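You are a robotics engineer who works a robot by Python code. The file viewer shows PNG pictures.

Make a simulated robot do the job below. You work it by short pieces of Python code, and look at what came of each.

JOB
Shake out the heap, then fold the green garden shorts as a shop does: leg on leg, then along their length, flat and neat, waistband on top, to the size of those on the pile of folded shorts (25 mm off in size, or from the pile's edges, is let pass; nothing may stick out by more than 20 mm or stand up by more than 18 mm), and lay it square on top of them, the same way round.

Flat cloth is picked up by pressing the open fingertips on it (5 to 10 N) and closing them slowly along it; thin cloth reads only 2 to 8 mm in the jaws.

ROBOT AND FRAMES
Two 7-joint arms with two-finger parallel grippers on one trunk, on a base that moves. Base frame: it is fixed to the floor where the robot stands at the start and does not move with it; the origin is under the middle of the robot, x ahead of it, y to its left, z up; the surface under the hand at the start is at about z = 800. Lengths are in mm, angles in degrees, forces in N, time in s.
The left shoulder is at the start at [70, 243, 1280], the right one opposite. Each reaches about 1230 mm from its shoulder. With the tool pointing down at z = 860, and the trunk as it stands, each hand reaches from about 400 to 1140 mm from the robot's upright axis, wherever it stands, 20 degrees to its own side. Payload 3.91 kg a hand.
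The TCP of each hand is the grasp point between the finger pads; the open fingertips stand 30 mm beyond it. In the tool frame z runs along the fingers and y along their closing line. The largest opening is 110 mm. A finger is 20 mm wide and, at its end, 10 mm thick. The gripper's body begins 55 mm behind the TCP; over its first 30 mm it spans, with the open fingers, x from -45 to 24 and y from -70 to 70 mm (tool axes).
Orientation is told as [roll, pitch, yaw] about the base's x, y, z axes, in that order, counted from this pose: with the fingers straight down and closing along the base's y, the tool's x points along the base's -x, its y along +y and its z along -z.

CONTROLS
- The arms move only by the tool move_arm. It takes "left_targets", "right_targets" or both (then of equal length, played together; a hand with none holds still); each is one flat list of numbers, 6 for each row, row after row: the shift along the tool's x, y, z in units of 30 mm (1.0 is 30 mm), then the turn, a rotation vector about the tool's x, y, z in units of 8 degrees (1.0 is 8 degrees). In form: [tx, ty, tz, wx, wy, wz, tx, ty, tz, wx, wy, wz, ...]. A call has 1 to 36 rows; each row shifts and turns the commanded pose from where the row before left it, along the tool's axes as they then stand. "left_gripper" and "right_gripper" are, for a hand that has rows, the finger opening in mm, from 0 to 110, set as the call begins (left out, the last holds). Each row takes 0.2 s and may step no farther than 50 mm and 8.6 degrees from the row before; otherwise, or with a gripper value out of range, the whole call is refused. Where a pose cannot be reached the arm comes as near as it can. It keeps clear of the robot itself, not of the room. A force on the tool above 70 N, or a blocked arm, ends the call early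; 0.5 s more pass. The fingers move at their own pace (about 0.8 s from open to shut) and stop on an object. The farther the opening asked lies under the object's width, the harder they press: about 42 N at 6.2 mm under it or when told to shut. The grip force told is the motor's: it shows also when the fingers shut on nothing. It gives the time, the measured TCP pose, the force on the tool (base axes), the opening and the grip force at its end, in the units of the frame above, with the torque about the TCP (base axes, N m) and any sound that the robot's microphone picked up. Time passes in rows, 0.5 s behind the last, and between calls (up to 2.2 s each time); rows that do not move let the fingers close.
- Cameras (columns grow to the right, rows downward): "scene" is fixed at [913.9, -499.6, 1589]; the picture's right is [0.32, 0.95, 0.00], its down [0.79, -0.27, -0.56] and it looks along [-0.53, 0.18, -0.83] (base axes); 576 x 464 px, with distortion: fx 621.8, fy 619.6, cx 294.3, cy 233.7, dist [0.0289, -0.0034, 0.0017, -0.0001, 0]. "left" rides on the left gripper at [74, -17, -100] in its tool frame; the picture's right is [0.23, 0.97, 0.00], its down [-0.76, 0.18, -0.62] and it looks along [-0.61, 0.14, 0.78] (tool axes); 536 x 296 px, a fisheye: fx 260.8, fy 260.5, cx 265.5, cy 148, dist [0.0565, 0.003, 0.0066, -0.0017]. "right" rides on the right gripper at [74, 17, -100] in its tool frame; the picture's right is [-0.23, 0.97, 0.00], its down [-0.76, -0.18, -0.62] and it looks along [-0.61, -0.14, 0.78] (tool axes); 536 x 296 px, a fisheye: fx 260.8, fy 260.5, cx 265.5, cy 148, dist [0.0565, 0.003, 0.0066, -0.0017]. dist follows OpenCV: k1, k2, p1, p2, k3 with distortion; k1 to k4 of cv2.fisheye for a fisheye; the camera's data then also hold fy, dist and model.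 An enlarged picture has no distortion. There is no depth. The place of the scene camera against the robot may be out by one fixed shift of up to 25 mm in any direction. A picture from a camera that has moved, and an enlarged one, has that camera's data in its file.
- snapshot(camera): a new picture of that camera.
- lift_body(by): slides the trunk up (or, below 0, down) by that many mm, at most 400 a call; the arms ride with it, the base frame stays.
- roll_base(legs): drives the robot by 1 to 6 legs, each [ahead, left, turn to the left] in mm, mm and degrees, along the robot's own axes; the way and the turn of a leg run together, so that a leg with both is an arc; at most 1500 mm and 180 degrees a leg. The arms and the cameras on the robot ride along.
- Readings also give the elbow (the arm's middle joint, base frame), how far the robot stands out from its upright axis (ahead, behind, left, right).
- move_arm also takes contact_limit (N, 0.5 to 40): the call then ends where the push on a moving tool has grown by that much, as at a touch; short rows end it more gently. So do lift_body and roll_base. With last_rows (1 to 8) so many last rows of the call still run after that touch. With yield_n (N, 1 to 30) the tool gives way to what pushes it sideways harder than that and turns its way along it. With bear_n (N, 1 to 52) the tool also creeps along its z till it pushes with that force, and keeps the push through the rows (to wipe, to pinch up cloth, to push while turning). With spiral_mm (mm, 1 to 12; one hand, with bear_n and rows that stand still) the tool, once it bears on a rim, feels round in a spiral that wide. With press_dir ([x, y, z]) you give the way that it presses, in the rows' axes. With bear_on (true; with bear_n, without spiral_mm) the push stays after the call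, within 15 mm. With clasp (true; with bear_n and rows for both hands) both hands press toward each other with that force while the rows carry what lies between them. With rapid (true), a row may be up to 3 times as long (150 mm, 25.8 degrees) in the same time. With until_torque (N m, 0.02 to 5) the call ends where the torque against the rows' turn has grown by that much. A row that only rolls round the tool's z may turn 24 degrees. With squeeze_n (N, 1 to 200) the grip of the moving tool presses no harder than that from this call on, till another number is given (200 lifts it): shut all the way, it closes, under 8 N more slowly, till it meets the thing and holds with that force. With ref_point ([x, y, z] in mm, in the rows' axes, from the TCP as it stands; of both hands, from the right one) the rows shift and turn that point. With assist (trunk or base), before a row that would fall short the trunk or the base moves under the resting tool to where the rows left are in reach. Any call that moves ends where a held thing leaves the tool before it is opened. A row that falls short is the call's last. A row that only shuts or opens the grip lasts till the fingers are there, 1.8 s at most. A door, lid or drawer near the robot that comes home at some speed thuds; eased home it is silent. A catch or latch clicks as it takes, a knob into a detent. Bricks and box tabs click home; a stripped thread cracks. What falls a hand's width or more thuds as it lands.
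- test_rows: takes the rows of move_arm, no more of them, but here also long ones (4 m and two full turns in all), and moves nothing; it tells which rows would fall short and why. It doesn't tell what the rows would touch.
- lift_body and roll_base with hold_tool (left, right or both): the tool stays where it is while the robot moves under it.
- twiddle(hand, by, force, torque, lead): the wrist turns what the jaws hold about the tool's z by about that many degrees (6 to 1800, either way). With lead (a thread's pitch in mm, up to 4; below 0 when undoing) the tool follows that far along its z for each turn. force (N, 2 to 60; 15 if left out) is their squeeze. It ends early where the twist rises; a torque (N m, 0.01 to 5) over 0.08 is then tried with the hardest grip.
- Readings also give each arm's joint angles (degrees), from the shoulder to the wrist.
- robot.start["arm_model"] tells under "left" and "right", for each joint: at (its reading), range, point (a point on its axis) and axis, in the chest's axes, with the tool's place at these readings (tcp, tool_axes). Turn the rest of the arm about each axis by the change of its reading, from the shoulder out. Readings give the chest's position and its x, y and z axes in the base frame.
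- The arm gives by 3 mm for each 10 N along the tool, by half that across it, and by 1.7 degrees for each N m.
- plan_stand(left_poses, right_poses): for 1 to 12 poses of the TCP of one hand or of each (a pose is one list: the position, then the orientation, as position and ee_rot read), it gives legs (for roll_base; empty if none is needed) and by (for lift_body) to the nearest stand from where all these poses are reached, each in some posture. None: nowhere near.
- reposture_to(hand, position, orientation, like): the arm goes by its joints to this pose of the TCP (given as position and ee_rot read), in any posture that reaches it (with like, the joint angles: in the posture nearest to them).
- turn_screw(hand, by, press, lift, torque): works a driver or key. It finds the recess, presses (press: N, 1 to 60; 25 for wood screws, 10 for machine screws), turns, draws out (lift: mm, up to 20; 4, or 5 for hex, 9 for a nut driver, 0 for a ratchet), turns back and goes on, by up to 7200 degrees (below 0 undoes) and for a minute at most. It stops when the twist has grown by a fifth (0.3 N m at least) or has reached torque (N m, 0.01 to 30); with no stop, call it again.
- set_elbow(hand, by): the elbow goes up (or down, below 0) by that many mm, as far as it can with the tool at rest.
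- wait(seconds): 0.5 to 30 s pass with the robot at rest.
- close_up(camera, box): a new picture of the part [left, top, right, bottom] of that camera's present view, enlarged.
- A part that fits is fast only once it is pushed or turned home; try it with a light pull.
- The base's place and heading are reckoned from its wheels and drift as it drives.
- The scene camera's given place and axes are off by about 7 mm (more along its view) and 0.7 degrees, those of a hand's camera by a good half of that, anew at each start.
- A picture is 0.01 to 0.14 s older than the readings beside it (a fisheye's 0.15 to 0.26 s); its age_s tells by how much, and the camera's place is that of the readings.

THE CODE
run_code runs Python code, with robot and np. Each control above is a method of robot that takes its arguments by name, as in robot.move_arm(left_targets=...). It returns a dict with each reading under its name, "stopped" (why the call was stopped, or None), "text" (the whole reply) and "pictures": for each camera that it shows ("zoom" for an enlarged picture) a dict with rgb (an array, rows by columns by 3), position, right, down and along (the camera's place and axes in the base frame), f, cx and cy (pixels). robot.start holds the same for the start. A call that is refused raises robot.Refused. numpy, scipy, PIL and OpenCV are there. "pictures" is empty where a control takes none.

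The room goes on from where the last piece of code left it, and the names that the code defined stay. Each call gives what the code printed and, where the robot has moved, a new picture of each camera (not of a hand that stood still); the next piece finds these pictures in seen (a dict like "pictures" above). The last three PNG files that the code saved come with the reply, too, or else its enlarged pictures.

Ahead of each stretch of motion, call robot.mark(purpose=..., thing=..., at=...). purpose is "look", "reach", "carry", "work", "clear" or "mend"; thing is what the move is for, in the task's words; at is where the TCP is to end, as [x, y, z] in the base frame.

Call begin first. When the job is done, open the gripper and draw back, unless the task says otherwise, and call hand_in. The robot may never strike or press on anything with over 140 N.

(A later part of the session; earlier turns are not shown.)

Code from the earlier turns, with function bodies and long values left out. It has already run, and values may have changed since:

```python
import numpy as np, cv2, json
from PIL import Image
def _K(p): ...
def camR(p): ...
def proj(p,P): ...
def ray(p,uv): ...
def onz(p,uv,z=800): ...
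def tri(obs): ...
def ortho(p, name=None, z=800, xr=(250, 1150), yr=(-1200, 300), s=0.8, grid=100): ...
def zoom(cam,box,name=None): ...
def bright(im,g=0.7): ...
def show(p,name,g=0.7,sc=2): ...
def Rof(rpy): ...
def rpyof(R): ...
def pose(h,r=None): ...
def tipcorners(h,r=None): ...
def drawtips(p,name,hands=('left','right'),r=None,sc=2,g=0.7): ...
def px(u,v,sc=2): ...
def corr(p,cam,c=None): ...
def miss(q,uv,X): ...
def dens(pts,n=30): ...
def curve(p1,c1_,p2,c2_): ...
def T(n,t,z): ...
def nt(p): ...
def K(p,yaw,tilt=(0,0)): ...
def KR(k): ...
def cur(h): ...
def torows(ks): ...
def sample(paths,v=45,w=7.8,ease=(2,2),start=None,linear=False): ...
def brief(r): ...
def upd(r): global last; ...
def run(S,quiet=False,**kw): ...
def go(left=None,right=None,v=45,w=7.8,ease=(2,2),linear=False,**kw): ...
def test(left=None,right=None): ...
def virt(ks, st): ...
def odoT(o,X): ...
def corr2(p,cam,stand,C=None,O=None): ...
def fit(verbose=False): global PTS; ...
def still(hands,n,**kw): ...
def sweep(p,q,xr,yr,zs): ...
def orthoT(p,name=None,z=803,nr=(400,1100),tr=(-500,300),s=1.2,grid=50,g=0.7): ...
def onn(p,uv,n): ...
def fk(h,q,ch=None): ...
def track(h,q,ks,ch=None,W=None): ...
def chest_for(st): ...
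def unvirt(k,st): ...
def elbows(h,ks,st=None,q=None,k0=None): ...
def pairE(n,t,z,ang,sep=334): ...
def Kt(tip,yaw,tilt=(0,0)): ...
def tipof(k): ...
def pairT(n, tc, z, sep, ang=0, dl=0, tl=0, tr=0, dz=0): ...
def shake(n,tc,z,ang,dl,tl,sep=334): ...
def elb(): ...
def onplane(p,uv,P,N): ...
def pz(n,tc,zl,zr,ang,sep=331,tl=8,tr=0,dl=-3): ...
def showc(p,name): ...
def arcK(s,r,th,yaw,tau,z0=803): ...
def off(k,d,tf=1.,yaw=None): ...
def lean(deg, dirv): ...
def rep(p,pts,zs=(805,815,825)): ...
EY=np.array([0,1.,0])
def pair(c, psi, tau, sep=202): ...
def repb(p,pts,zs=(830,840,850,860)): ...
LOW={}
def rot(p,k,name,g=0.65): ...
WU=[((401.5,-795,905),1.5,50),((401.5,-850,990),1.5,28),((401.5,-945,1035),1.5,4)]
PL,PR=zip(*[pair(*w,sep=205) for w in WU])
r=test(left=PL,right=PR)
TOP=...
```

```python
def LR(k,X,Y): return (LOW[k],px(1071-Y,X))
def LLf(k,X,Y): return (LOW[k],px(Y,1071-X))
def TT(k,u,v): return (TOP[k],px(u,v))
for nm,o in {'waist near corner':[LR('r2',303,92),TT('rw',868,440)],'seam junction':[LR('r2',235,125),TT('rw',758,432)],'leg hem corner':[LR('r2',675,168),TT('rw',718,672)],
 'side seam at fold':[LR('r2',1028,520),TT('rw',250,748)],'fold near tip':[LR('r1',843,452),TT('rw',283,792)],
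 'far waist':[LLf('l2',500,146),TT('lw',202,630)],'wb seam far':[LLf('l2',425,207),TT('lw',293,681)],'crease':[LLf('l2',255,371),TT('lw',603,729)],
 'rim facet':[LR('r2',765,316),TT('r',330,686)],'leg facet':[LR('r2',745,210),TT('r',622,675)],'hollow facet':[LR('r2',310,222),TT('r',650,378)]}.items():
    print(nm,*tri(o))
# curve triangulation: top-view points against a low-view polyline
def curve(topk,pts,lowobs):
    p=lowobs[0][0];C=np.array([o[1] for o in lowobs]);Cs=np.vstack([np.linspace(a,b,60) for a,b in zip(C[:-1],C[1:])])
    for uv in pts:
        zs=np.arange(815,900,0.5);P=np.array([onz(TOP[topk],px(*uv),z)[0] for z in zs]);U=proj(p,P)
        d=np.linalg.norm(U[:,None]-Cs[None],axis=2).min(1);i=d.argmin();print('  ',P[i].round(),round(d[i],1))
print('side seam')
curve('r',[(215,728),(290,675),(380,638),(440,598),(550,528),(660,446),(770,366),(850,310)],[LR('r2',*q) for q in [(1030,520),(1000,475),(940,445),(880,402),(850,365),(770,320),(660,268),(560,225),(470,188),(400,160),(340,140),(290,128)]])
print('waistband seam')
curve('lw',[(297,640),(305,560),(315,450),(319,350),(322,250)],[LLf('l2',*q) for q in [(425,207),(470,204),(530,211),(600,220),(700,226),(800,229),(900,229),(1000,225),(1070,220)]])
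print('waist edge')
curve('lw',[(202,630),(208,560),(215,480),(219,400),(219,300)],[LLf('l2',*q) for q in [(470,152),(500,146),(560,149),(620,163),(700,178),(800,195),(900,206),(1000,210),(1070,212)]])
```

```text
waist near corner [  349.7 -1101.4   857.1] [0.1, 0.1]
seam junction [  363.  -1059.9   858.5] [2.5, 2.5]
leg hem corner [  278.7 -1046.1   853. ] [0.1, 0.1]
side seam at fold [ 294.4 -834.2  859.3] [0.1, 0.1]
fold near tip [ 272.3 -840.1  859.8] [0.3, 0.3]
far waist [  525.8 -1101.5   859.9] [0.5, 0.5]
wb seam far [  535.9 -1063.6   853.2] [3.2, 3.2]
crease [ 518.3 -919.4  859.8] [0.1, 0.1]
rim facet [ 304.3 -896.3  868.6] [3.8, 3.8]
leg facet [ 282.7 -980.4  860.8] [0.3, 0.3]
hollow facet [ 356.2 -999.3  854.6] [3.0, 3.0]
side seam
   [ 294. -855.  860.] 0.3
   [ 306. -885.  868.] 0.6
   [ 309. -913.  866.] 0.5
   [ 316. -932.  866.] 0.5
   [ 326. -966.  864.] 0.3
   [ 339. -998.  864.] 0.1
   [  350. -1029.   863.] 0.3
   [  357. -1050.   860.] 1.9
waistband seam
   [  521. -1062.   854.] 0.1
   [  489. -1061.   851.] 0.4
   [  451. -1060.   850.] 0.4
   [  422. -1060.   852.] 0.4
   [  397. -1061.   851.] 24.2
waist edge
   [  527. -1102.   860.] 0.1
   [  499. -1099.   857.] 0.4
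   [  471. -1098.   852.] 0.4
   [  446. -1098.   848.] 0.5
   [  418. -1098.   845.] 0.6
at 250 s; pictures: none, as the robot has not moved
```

```python
seam=np.array([[294,-834],[294,-855],[305,-885],[309,-913],[316,-932],[326,-966],[339,-998],[350,-1029],[359,-1055]],float)
for X,Y in [(340,138),(420,151),(500,162),(560,178),(620,200),(700,236),(780,266),(860,310),(940,348),(980,372)]:
    p,uv=LR('r2',X,Y);D=ray(p,uv)[0];o=p['position'];s_=np.arange(50,450,0.5);P=o+s_[:,None]*D
    dx=P[:,0]-np.interp(-P[:,1],-seam[:,1],seam[:,0])
    print((X,Y),[P[np.argmin(abs(dx+k))].round().astype(int).tolist() for k in (0,6,12,18)])
# plane sweep between top views
def hp(im,s1=1.2,s2=7):
    g=im.astype(np.float32).mean(2);return cv2.GaussianBlur(g,(0,0),s1)-cv2.GaussianBlur(g,(0,0),s2)
def sweep(A,B,xr=(240,560),yr=(-1120,-810),zs=np.arange(825,885,1.5),s=2,win=12):
    best=None;C=[]
    for z in zs:
        ia=[ortho(p,None,z,xr,yr,s,0) for p in (A,B)];m=np.minimum(*[(i.sum(2)>0) for i in ia]).astype(np.float32);m=cv2.erode(m,np.ones((25,25)))
        a,b=[hp(i)*m for i in ia];G=lambda v:cv2.GaussianBlur(v,(0,0),win)
        C.append(G(a*b)/np.sqrt(G(a*a)*G(b*b)+1e-6)*m)
    C=np.array(C);return zs[C.argmax(0)],C.max(0)
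for nm,(A,B) in {'top':(TOP['lw'],TOP['rw']),'left':(TOP['l'],LOW['l2']),'right':(TOP['r'],LOW['r2'])}.items():
    Z,Q=sweep(A,B);print(nm,'   y:',list(range(-840,-1110,-25)))
    for x in range(540,250,-20):
        row=[(f'{Z[(560-x)*2,(-810-y)*2]:.0f}' if Q[(560-x)*2,(-810-y)*2]>0.45 else ' . ') for y in range(-840,-1110,-25)]
        if any(r!=' . ' for r in row):print(x,' '.join(row))
```

```text
(340, 138) [[349, -1027, 864], [348, -1042, 860], [347, -1061, 856], [341, -1140, 837]]
(420, 151) [[339, -998, 868], [338, -1011, 865], [336, -1024, 862], [335, -1037, 859]]
(500, 162) [[329, -974, 872], [328, -985, 869], [326, -996, 867], [324, -1007, 864]]
(560, 178) [[323, -957, 874], [321, -968, 871], [319, -978, 868], [317, -988, 866]]
(620, 200) [[318, -938, 875], [315, -950, 872], [313, -961, 869], [310, -971, 866]]
(700, 236) [[311, -918, 874], [308, -927, 872], [305, -937, 869], [302, -947, 866]]
(780, 266) [[306, -894, 877], [302, -906, 873], [298, -916, 869], [295, -925, 866]]
(860, 310) [[301, -875, 876], [298, -883, 873], [294, -892, 869], [290, -903, 865]]
(940, 348) [[296, -860, 875], [292, -867, 872], [289, -874, 869], [285, -881, 866]]
(980, 372) [[294, -851, 875], [290, -859, 871], [286, -866, 868], [282, -873, 865]]
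top    y: [-840, -865, -890, -915, -940, -965, -990, -1015, -1040, -1065, -1090]
480  .  832 828 826  .   .   .   .   .   .   . 
460 832 830 828 826 828 831 830 828 825  .   . 
440 834 831 828 828 828 830 830 828 828 832 834
420 882 832 831 828 828 830 830 828 828 836 834
400 834 832 830 828 830 830 830 830 831 840 832
380 834 832 828 830 830 828 830 830 832 842 836
360 882 832 830 828 830 828 828 830 844 844 846
340 834 830 830 826 828 830 843 843  .   .   . 
320 831 826 825 826 831  .   .   .   .   .   . 
left    y: [-840, -865, -890, -915, -940, -965, -990, -1015, -1040, -1065, -1090]
540  .   .   .  850  .   .   .   .   .  849 850
520  .   .  868  .   .   .   .   .   .   .   . 
500  .   .   .   .   .   .   .   .   .  850  . 
480  .   .   .   .   .   .   .   .   .  850 837
460  .   .   .   .   .   .   .   .   .  850  . 
440  .   .   .   .   .   .   .   .   .  850  . 
420  .   .   .   .   .   .   .   .   .   .  876
right    y: [-840, -865, -890, -915, -940, -965, -990, -1015, -1040, -1065, -1090]
380  .   .   .   .   .   .  849 848 852  .   . 
360 868  .   .   .  850 848 849 850  .   .   . 
340 867  .  852 849 850 870 850  .  854  .   . 
320  .   .  873 854 866 866  .   .   .   .   . 
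300  .   .   .  866 867 866  .   .   .  843  . 
280  .   .  864 846  .  861  .   .   .  854 843
260  .   .   .   .   .  852 840 831 855  .  843
at 250 s; pictures: none, as the robot has not moved
```

```python
Rp=[Kt((275,-1060,990),-179,lean(20,EY)),Kt((250,-1110,900),-180,lean(45,EY)),Kt((245,-1098,858),-180,lean(58,EY))]
r=test(right=Rp)
if 'every row' in r['text']:
    robot.mark(purpose='mend',thing='tucked hem corner of the lowest leg',at=[float(v) for v in Rp[-1][:3]])
    go(right=Rp,v=38,w=7)
    pr=robot.snapshot(camera='right')['pictures']['right'];rot(pr,0,'a0.png') if False else show(pr,'a0.png')
    HV={'a':corr(zoom('right',(130,0,330,100)),'right')};rot(HV['a'],-1,'a1.png',0.6)
```

```text
every row is in reach
rows 12
t 253.0 stopped: None
  left [504.2, -941.2, 1064.3] [-4.1, 0.1, 1.7] F [0.3, -0.2, -0.5] w 35.6 grip 0.0 q [96.7, 18.3, -100.5, 93.4, -84.3, 76.9, -92.3] elb [422.0, -431.0, 1334.0]
  right [245.8, -1123.7, 873.7] [-58.2, 0.0, -179.8] F [-0.5, -0.5, -0.1] w 36.5 grip 0.1 q [80.3, 74.4, -113.6, 111.8, -35.5, 50.5, -13.8] elb [-151.0, -1467.0, 1235.0]
   ["right joints allow a turn about the tool's z of: [200.0, -160.0]", 'stops so far: 1']
at 253 s; pictures: scene, right, a0.png, a1.png
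```

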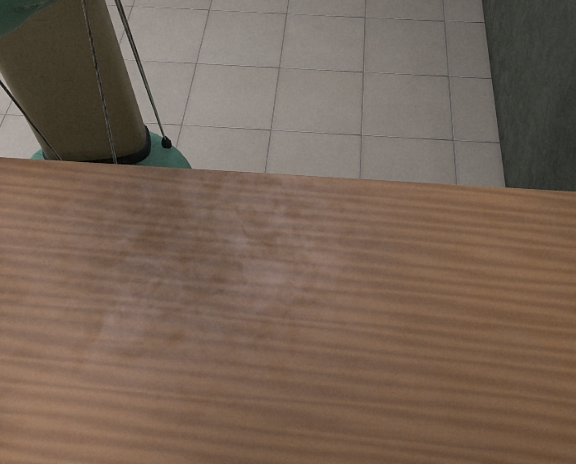

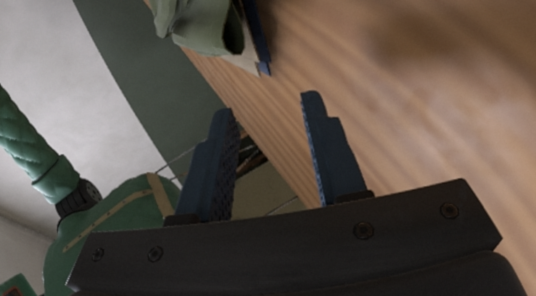

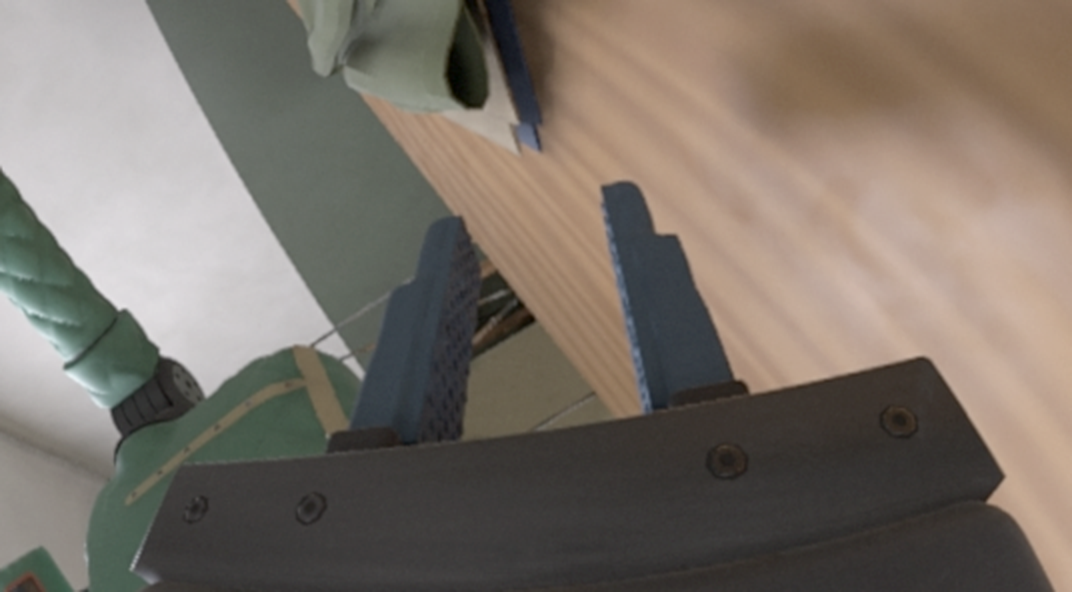

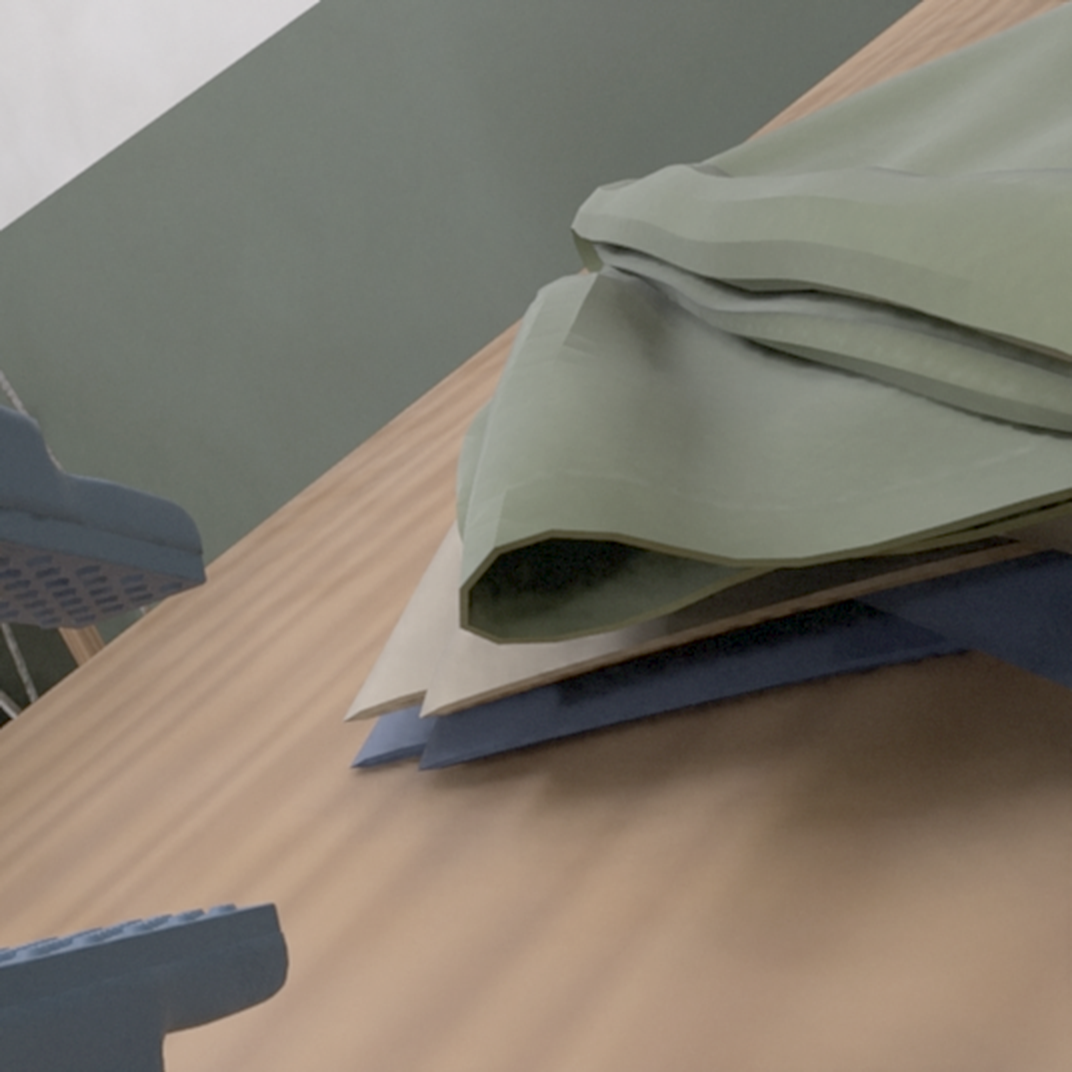

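```python
HV['b']=corr(zoom('right',(100,0,380,2)),'right');rot(HV['b'],-1,'a0.png',0.6)
HV['c']=corr(zoom('right',(195,0,285,70)),'right');rot(HV['c'],-1,'a1.png',0.45)
HV['d']=corr(zoom('right',(130,0,220,30)),'right');rot(HV['d'],-1,'a2.png',0.6)
def HH(k,X,Y): return (HV[k],px(Y,1071-X))
print(HV['a']['position'])
for nm,o in {'hem top':[HH('a',550,532),TT('r3',712,690)],'hem facet':[HH('a',497,548),TT('r3',716,738)],'hem outer':[HH('a',462,590),TT('r3',705,776)],'pile corner1':[HH('a',345,720),TT('r3',472,1003)],'pile corner2':[HH('a',421,716),TT('r3',545,878)],'blue':[HH('a',350,768),TT('r3',397,1027)],'facet':[HH('a',566,345),TT('r3',310,815)]}.items(): print(nm,*tri(o))
```

```text
[  319.58181675 -1209.31083563   909.91171326]
hem top [  283.3 -1046.7   852.2] [0.1, 0.1]
hem facet [  276.6 -1047.2   852.4] [0.3, 0.3]
hem outer [  270.  -1046.9   847.9] [0.3, 0.3]
pile corner1 [  231.1 -1015.1   817.7] [0.1, 0.1]
pile corner2 [  250.3 -1028.5   821.1] [0.6, 0.6]
blue [  222.8 -1004.2   801.7] [0.3, 0.3]
facet [ 282.4 -986.4  861.8] [0.3, 0.3]
at 253 s; pictures: a0.png, a1.png, a2.png
```

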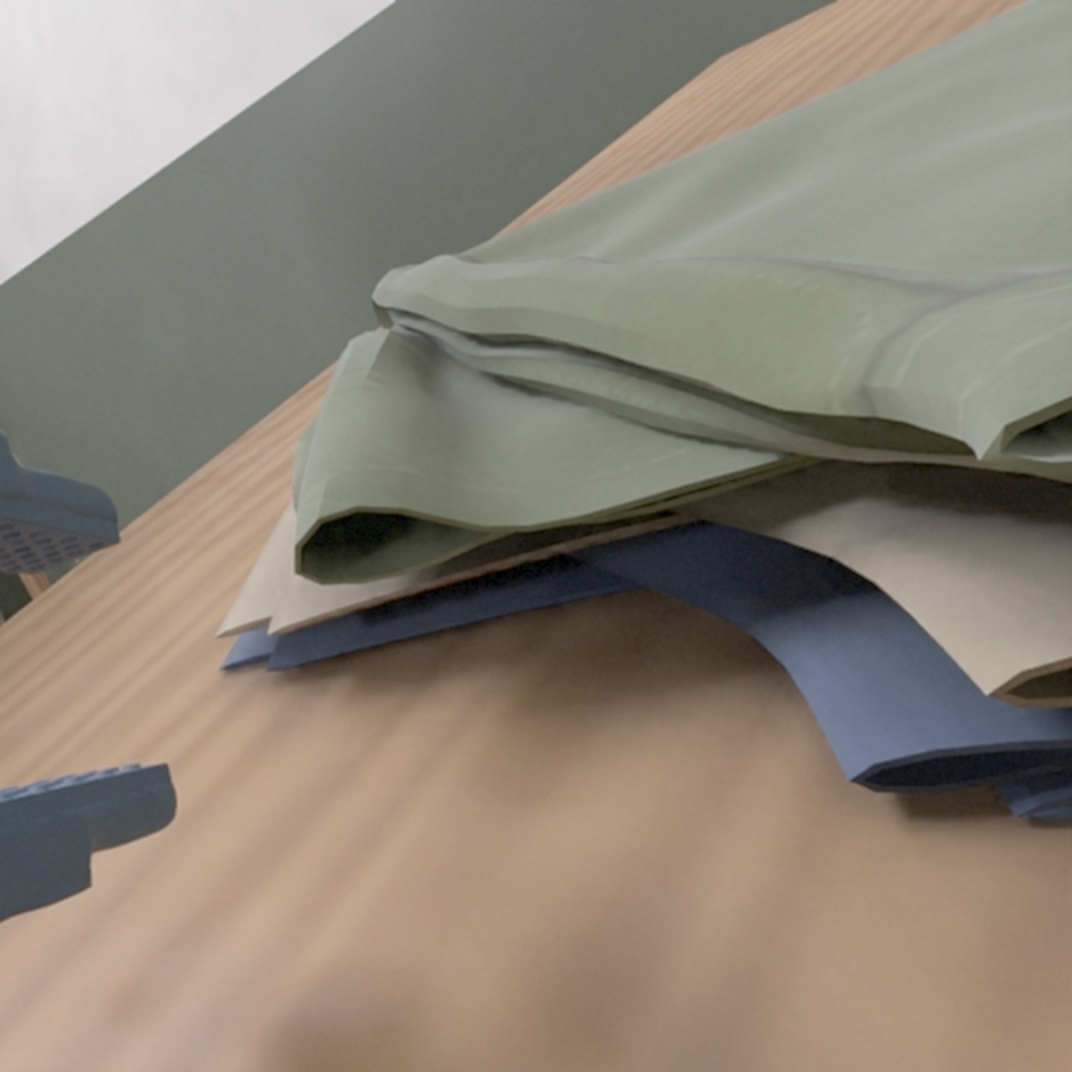

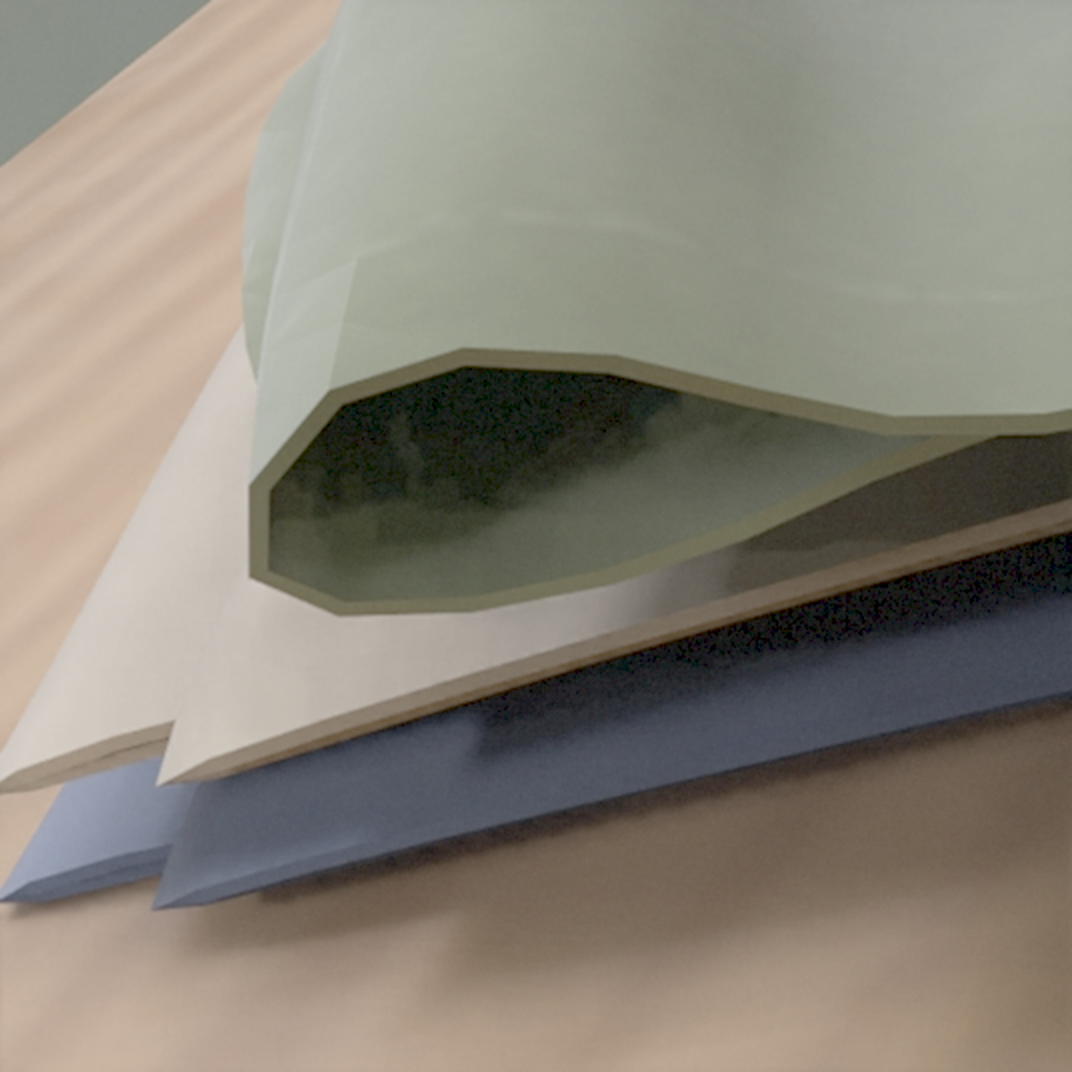

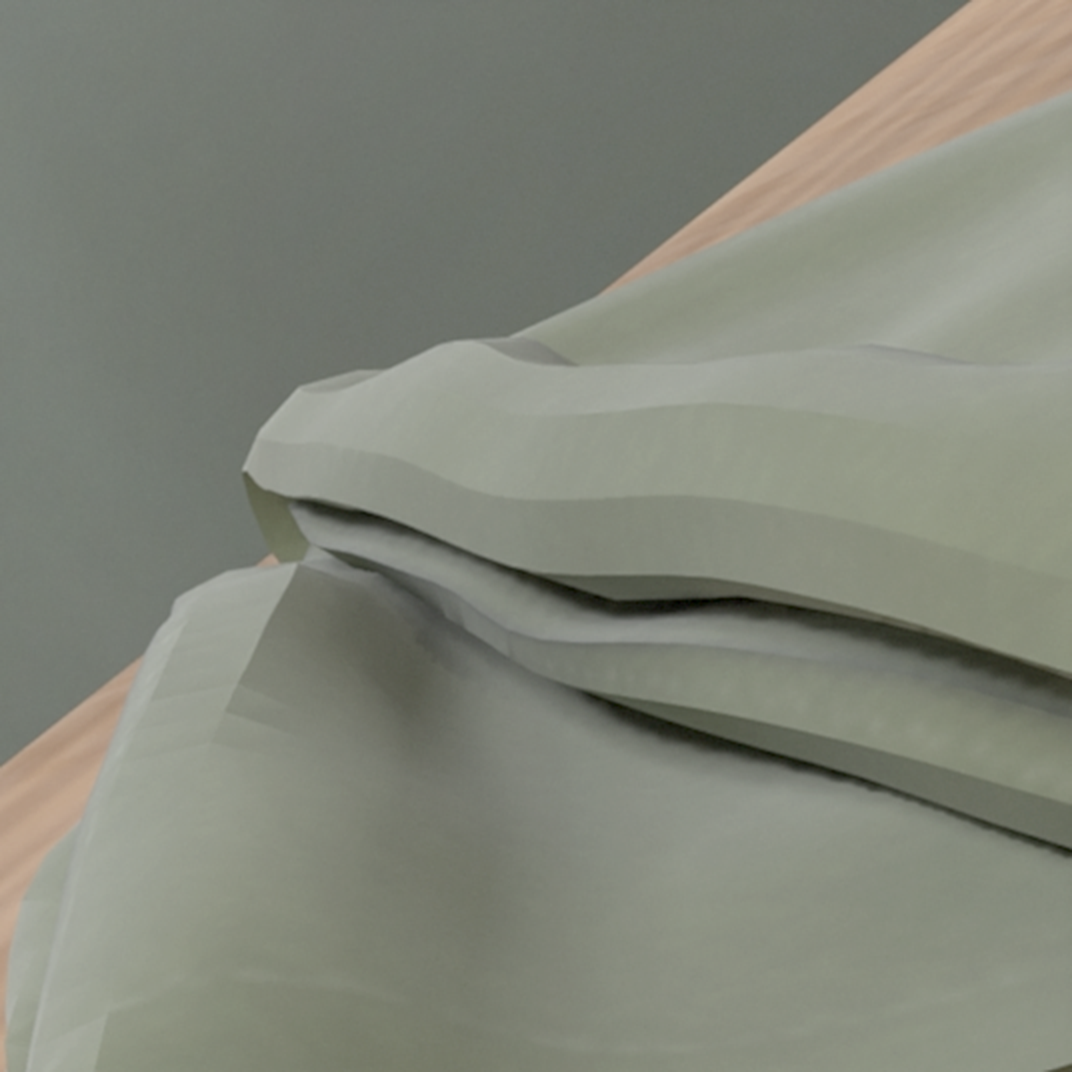

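```python
Rp=[Kt((248,-1088,850),-180,lean(71,EY))]
r=test(right=Rp)
if 'every row' in r['text']:
    robot.mark(purpose='mend',thing='tucked hem corner of the lowest leg',at=[float(v) for v in Rp[-1][:3]])
    go(right=Rp,v=15,w=5,ease=(1,1))
    HV['e']=corr(zoom('right',(170,0,310,80)),'right');rot(HV['e'],-1,'a0.png',0.45)
    HV['f']=corr(zoom('right',(130,0,400,2)),'right');rot(HV['f'],-1,'a1.png',0.55)
    print(HV['e']['position'])
```

```text
every row is in reach
rows 4
t 254.1 stopped: None
  left [504.4, -941.2, 1063.9] [-4.0, 0.1, 1.7] F [0.0, 0.1, -0.2] w 35.6 grip 0.1 q [96.6, 18.3, -100.5, 93.4, -84.4, 76.8, -92.3] elb [422.0, -431.0, 1334.0]
  right [248.1, -1116.4, 859.9] [-70.9, 0.0, 179.8] F [-0.3, -0.4, -0.4] w 36.5 grip 0.1 q [73.8, 72.2, -111.3, 107.1, -19.5, 55.0, -27.8] elb [-137.0, -1463.0, 1212.0]
   ["right joints allow a turn about the tool's z of: [210.0, -150.0]", 'stops so far: 1']
[  321.32930417 -1208.07443621   876.3897932 ]
at 254 s; pictures: scene, right, a0.png, a1.png
```

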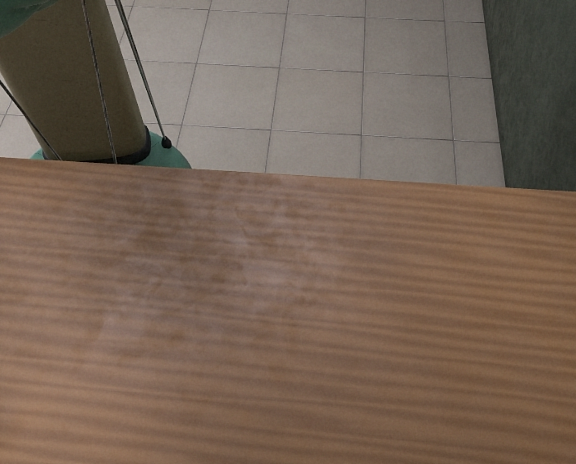

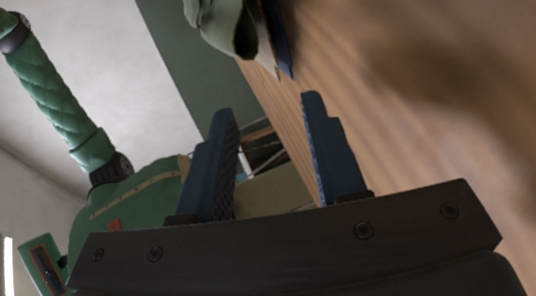

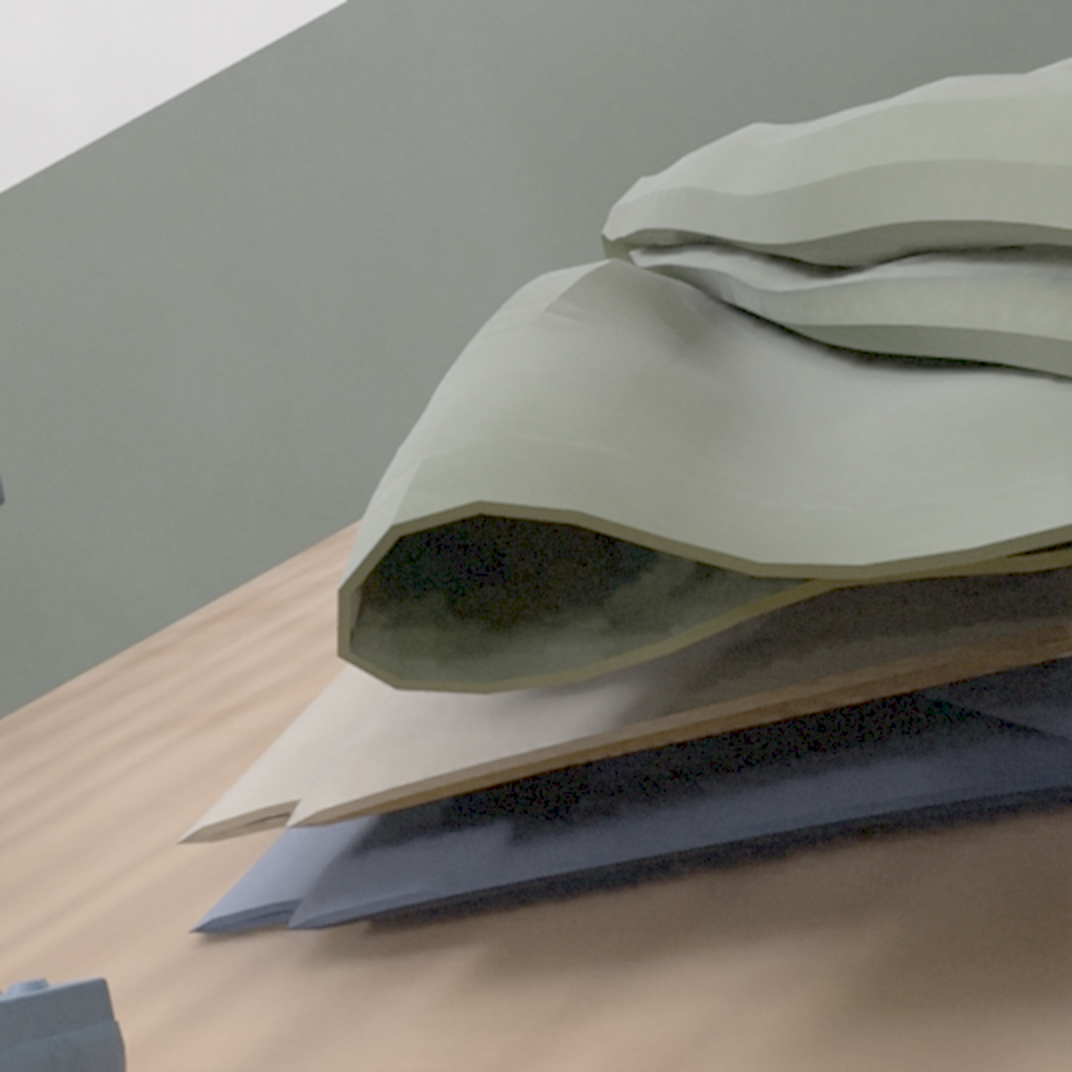

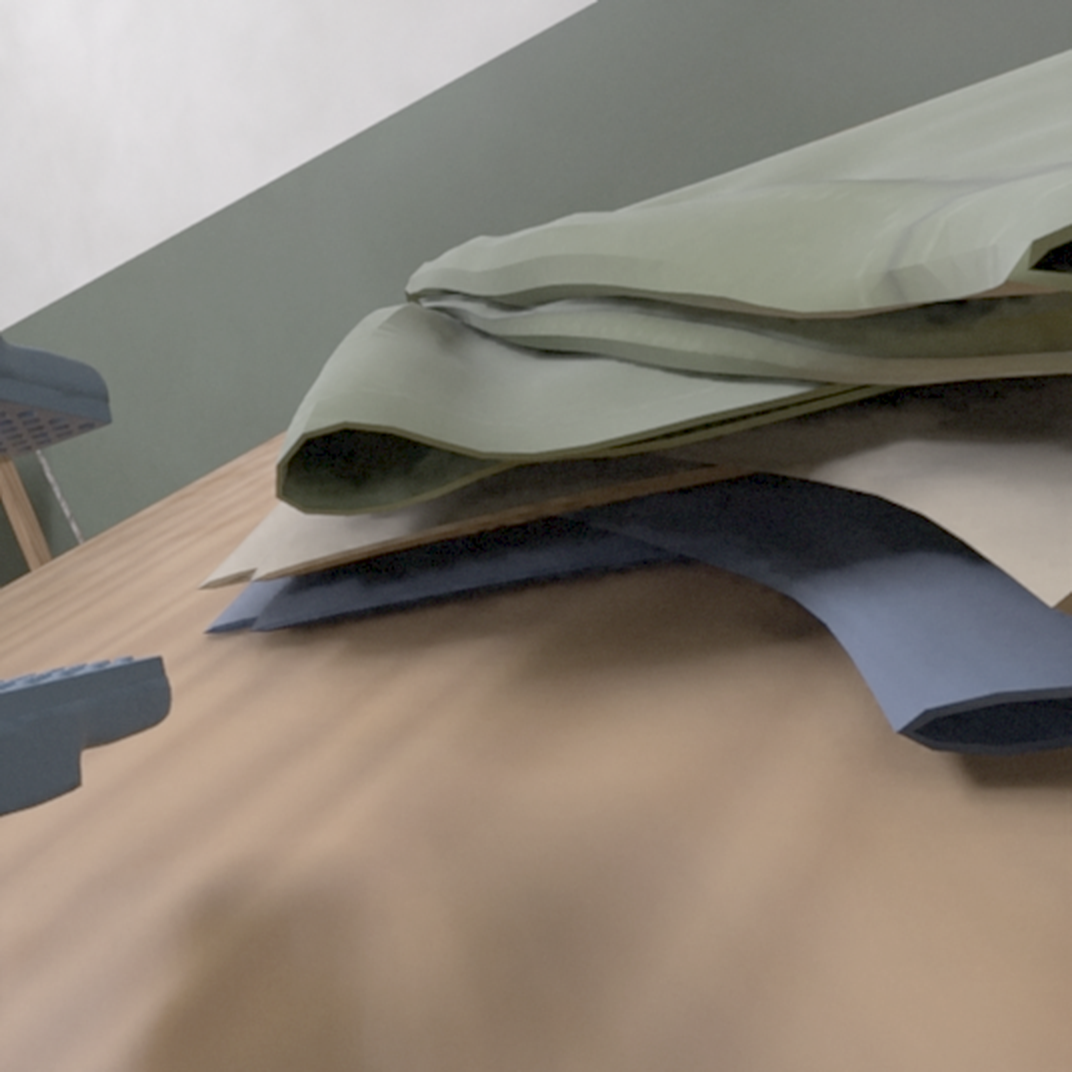

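```python
Rp=[Kt((275,-1072,848),-180,lean(69,EY)),Kt((284,-1050,846),-180,lean(68,EY)),Kt((284,-1028,846),-180,lean(68,EY))]
r=test(right=Rp)
if 'every row' in r['text']:
    robot.mark(purpose='mend',thing='hem corner of the upper leg',at=[float(v) for v in Rp[-1][:3]])
    go(right=Rp,v=14,w=5,ease=(1,1),right_gripper=30,contact_limit=4)
    HV['g']=corr(zoom('right',(170,20,370,200)),'right');rot(HV['g'],-1,'a0.png',0.55)
```

```text
every row is in reach
rows 7
t 257.2 stopped: stopped in row 6 (right hand): the force on the tool changed by as much as was asked; the commanded pose now lies on the row's line, as far along as the tool got
  left [504.7, -940.8, 1064.0] [-4.1, 0.1, 1.8] F [0.1, 0.2, -0.1] w 35.6 grip 0.1 q [96.6, 18.3, -100.5, 93.4, -84.4, 76.9, -92.3] elb [422.0, -431.0, 1334.0]
  right [282.9, -1075.7, 857.8] [-67.9, 0.0, 180.0] F [-0.5, -0.5, -0.3] w 30.5 grip 0.0 q [74.5, 67.7, -110.6, 107.3, -22.6, 50.1, -22.9] elb [-95.0, -1454.0, 1204.0]
   ["right joints allow a turn about the tool's z of: [210.0, -160.0]", 'stops so far: 1', "stopped in row 6 (right hand): the force on the tool changed by as much as was asked; the commanded pose now lies on the row's line, as far along as the tool got"]
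at 257 s; pictures: scene, right, a0.png
```

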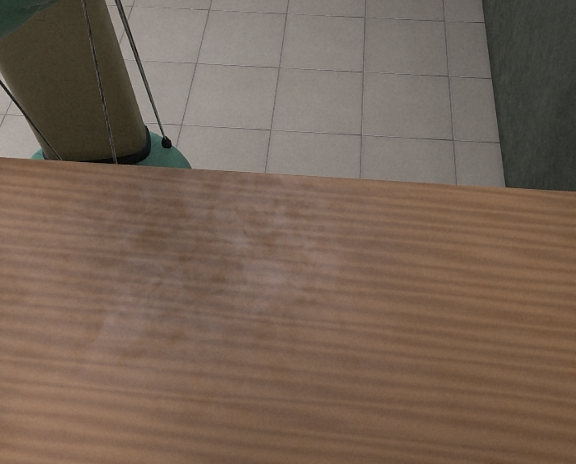

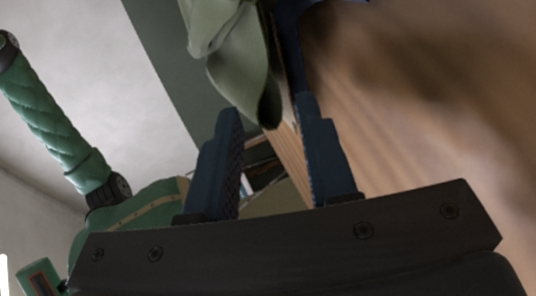

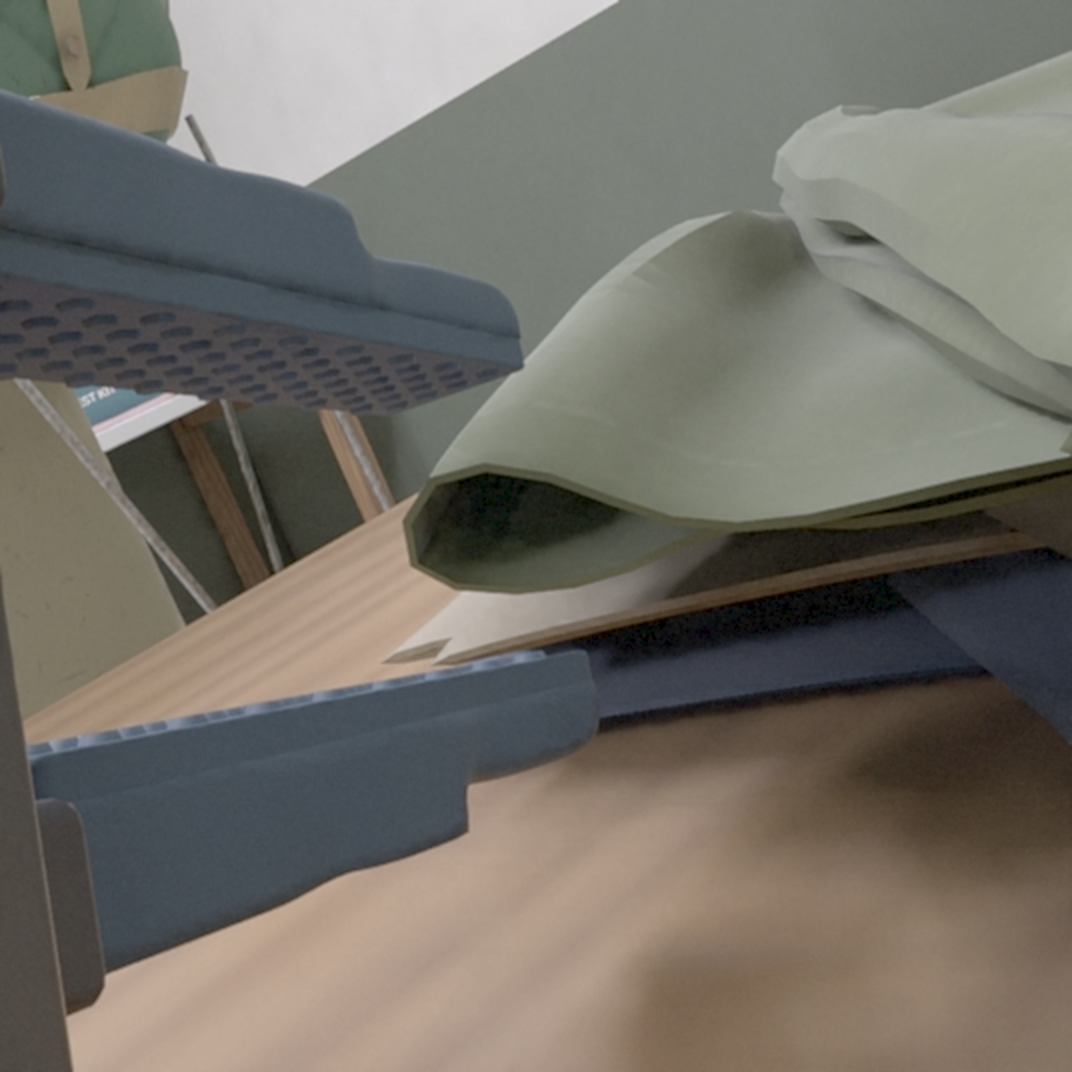

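```python
def onY(o,y):
    p,uv=o;D=ray(p,uv)[0];return (p['position']+D*(y-p['position'][1])/D[1]).round(1)
for X,Y in[(400,688),(490,692),(590,680),(680,650),(820,590),(1060,568),(480,503),(770,562)]:print(onY(HH('e',X,Y),-1046))
Rp=[Kt((290,-1056,851),-180,lean(66,EY)),Kt((301,-1054,851.5),-180,lean(65,EY)),Kt((302,-1040,851.5),-180,lean(65,EY)),Kt((302,-1022,851.5),-180,lean(65,EY))]
robot.mark(purpose='mend',thing='hem corner of the upper leg',at=[float(v) for v in Rp[-1][:3]])
go(right=Rp,v=10,w=5,ease=(1,1),contact_limit=3)
HV['g']=corr(zoom('right',(170,20,370,200)),'right');rot(HV['g'],-1,'a0.png',0.55)
```

```text
[  271.7 -1046.    837.4]
[  279.  -1046.    835.1]
[  287.2 -1046.    834.1]
[  294.6 -1046.    834.8]
[  305.6 -1046.    837. ]
[  320.8 -1046.    834.3]
[  283.3 -1046.    851.8]
[  302.8 -1046.    840.3]
rows 7
t 259.1 stopped: stopped in row 4 (right hand): the force on the tool changed by as much as was asked; the commanded pose now lies on the row's line, as far along as the tool got
  left [504.5, -940.9, 1064.2] [-4.1, 0.1, 1.8] F [0.4, 0.1, -0.5] w 35.6 grip 0.0 q [96.7, 18.3, -100.5, 93.5, -84.4, 76.9, -92.3] elb [422.0, -431.0, 1334.0]
  right [300.8, -1080.9, 863.6] [-65.1, 0.1, 180.0] F [-0.4, -0.3, -0.3] w 30.5 grip 0.0 q [76.3, 66.8, -110.7, 106.4, -25.3, 49.9, -19.6] elb [-85.0, -1452.0, 1210.0]
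   ["right joints allow a turn about the tool's z of: [210.0, -170.0]", 'stops so far: 1', "stopped in row 4 (right hand): the force on the tool changed by as much as was asked; the commanded pose now lies on the row's line, as far along as the tool got"]
at 259 s; pictures: scene, right, a0.png
```

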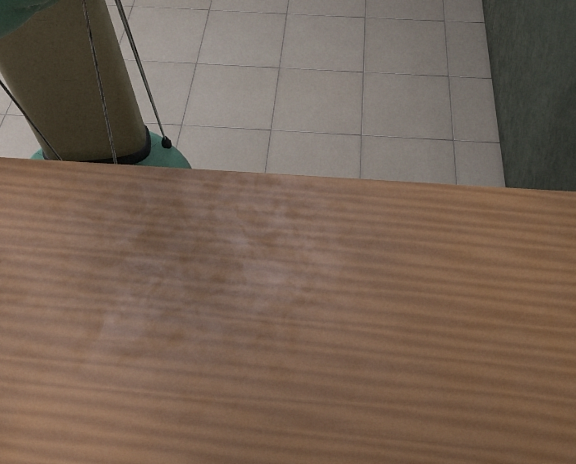

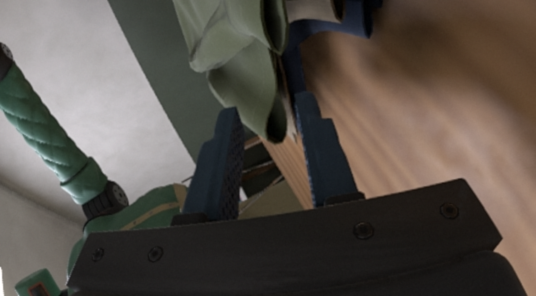

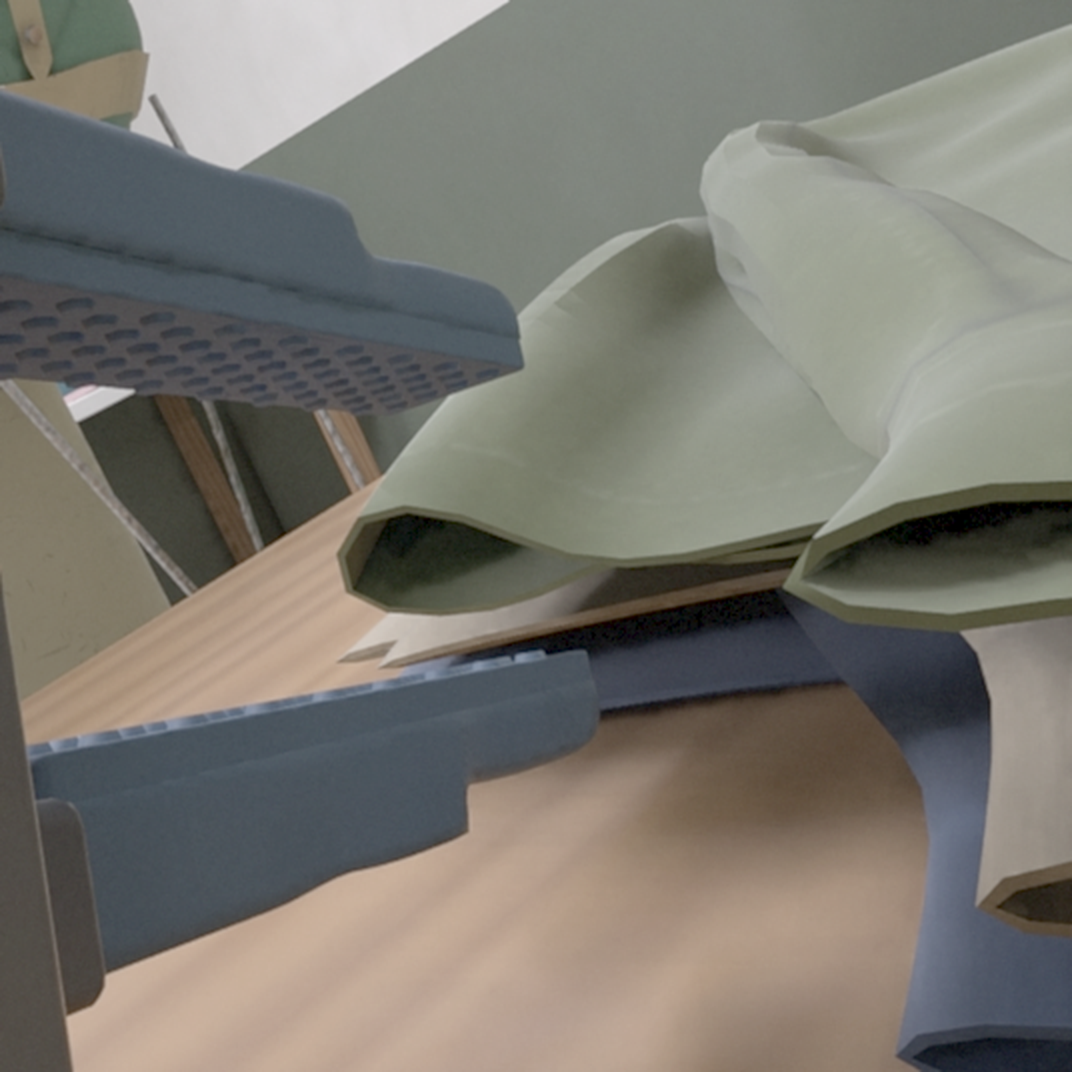

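```python
Rp=[Kt((298,-1066,872),-180,lean(60,EY)),Kt((315,-1035,915),-174,lean(35,EY)),Kt((345,-965,905),-164,lean(8,EY)),Kt((354,-945,868),-161)]
r=test(right=Rp)
if 'every row' in r['text']:
    robot.mark(purpose='mend',thing='raised side seam of the folded green shorts',at=[float(v) for v in Rp[-1][:3]])
    go(right=Rp,v=30,w=7.5,right_gripper=70)
    show(robot.snapshot(camera='right')['pictures']['right'],'a0.png')
    show(zoom('left',(100,0,440,5)),'a1.png')
```

```text
every row is in reach
rows 12
t 262.1 stopped: None
  left [504.4, -940.6, 1064.4] [-4.1, 0.1, 1.8] F [0.3, 0.1, 0.1] w 35.6 grip 0.1 q [96.7, 18.1, -100.5, 93.5, -84.4, 76.9, -92.0] elb [421.0, -432.0, 1335.0]
  right [354.1, -945.5, 897.9] [0.1, -0.2, -160.8] F [-0.4, -0.3, -0.1] w 70.5 grip 0.1 q [100.0, 39.3, -124.5, 119.4, -97.9, 62.0, 48.9] elb [144.0, -1332.1, 1336.0]
   ["right joints allow a turn about the tool's z of: [120.0, -220.0]", 'stops so far: 1']
at 262 s; pictures: scene, right, a0.png, a1.png
```

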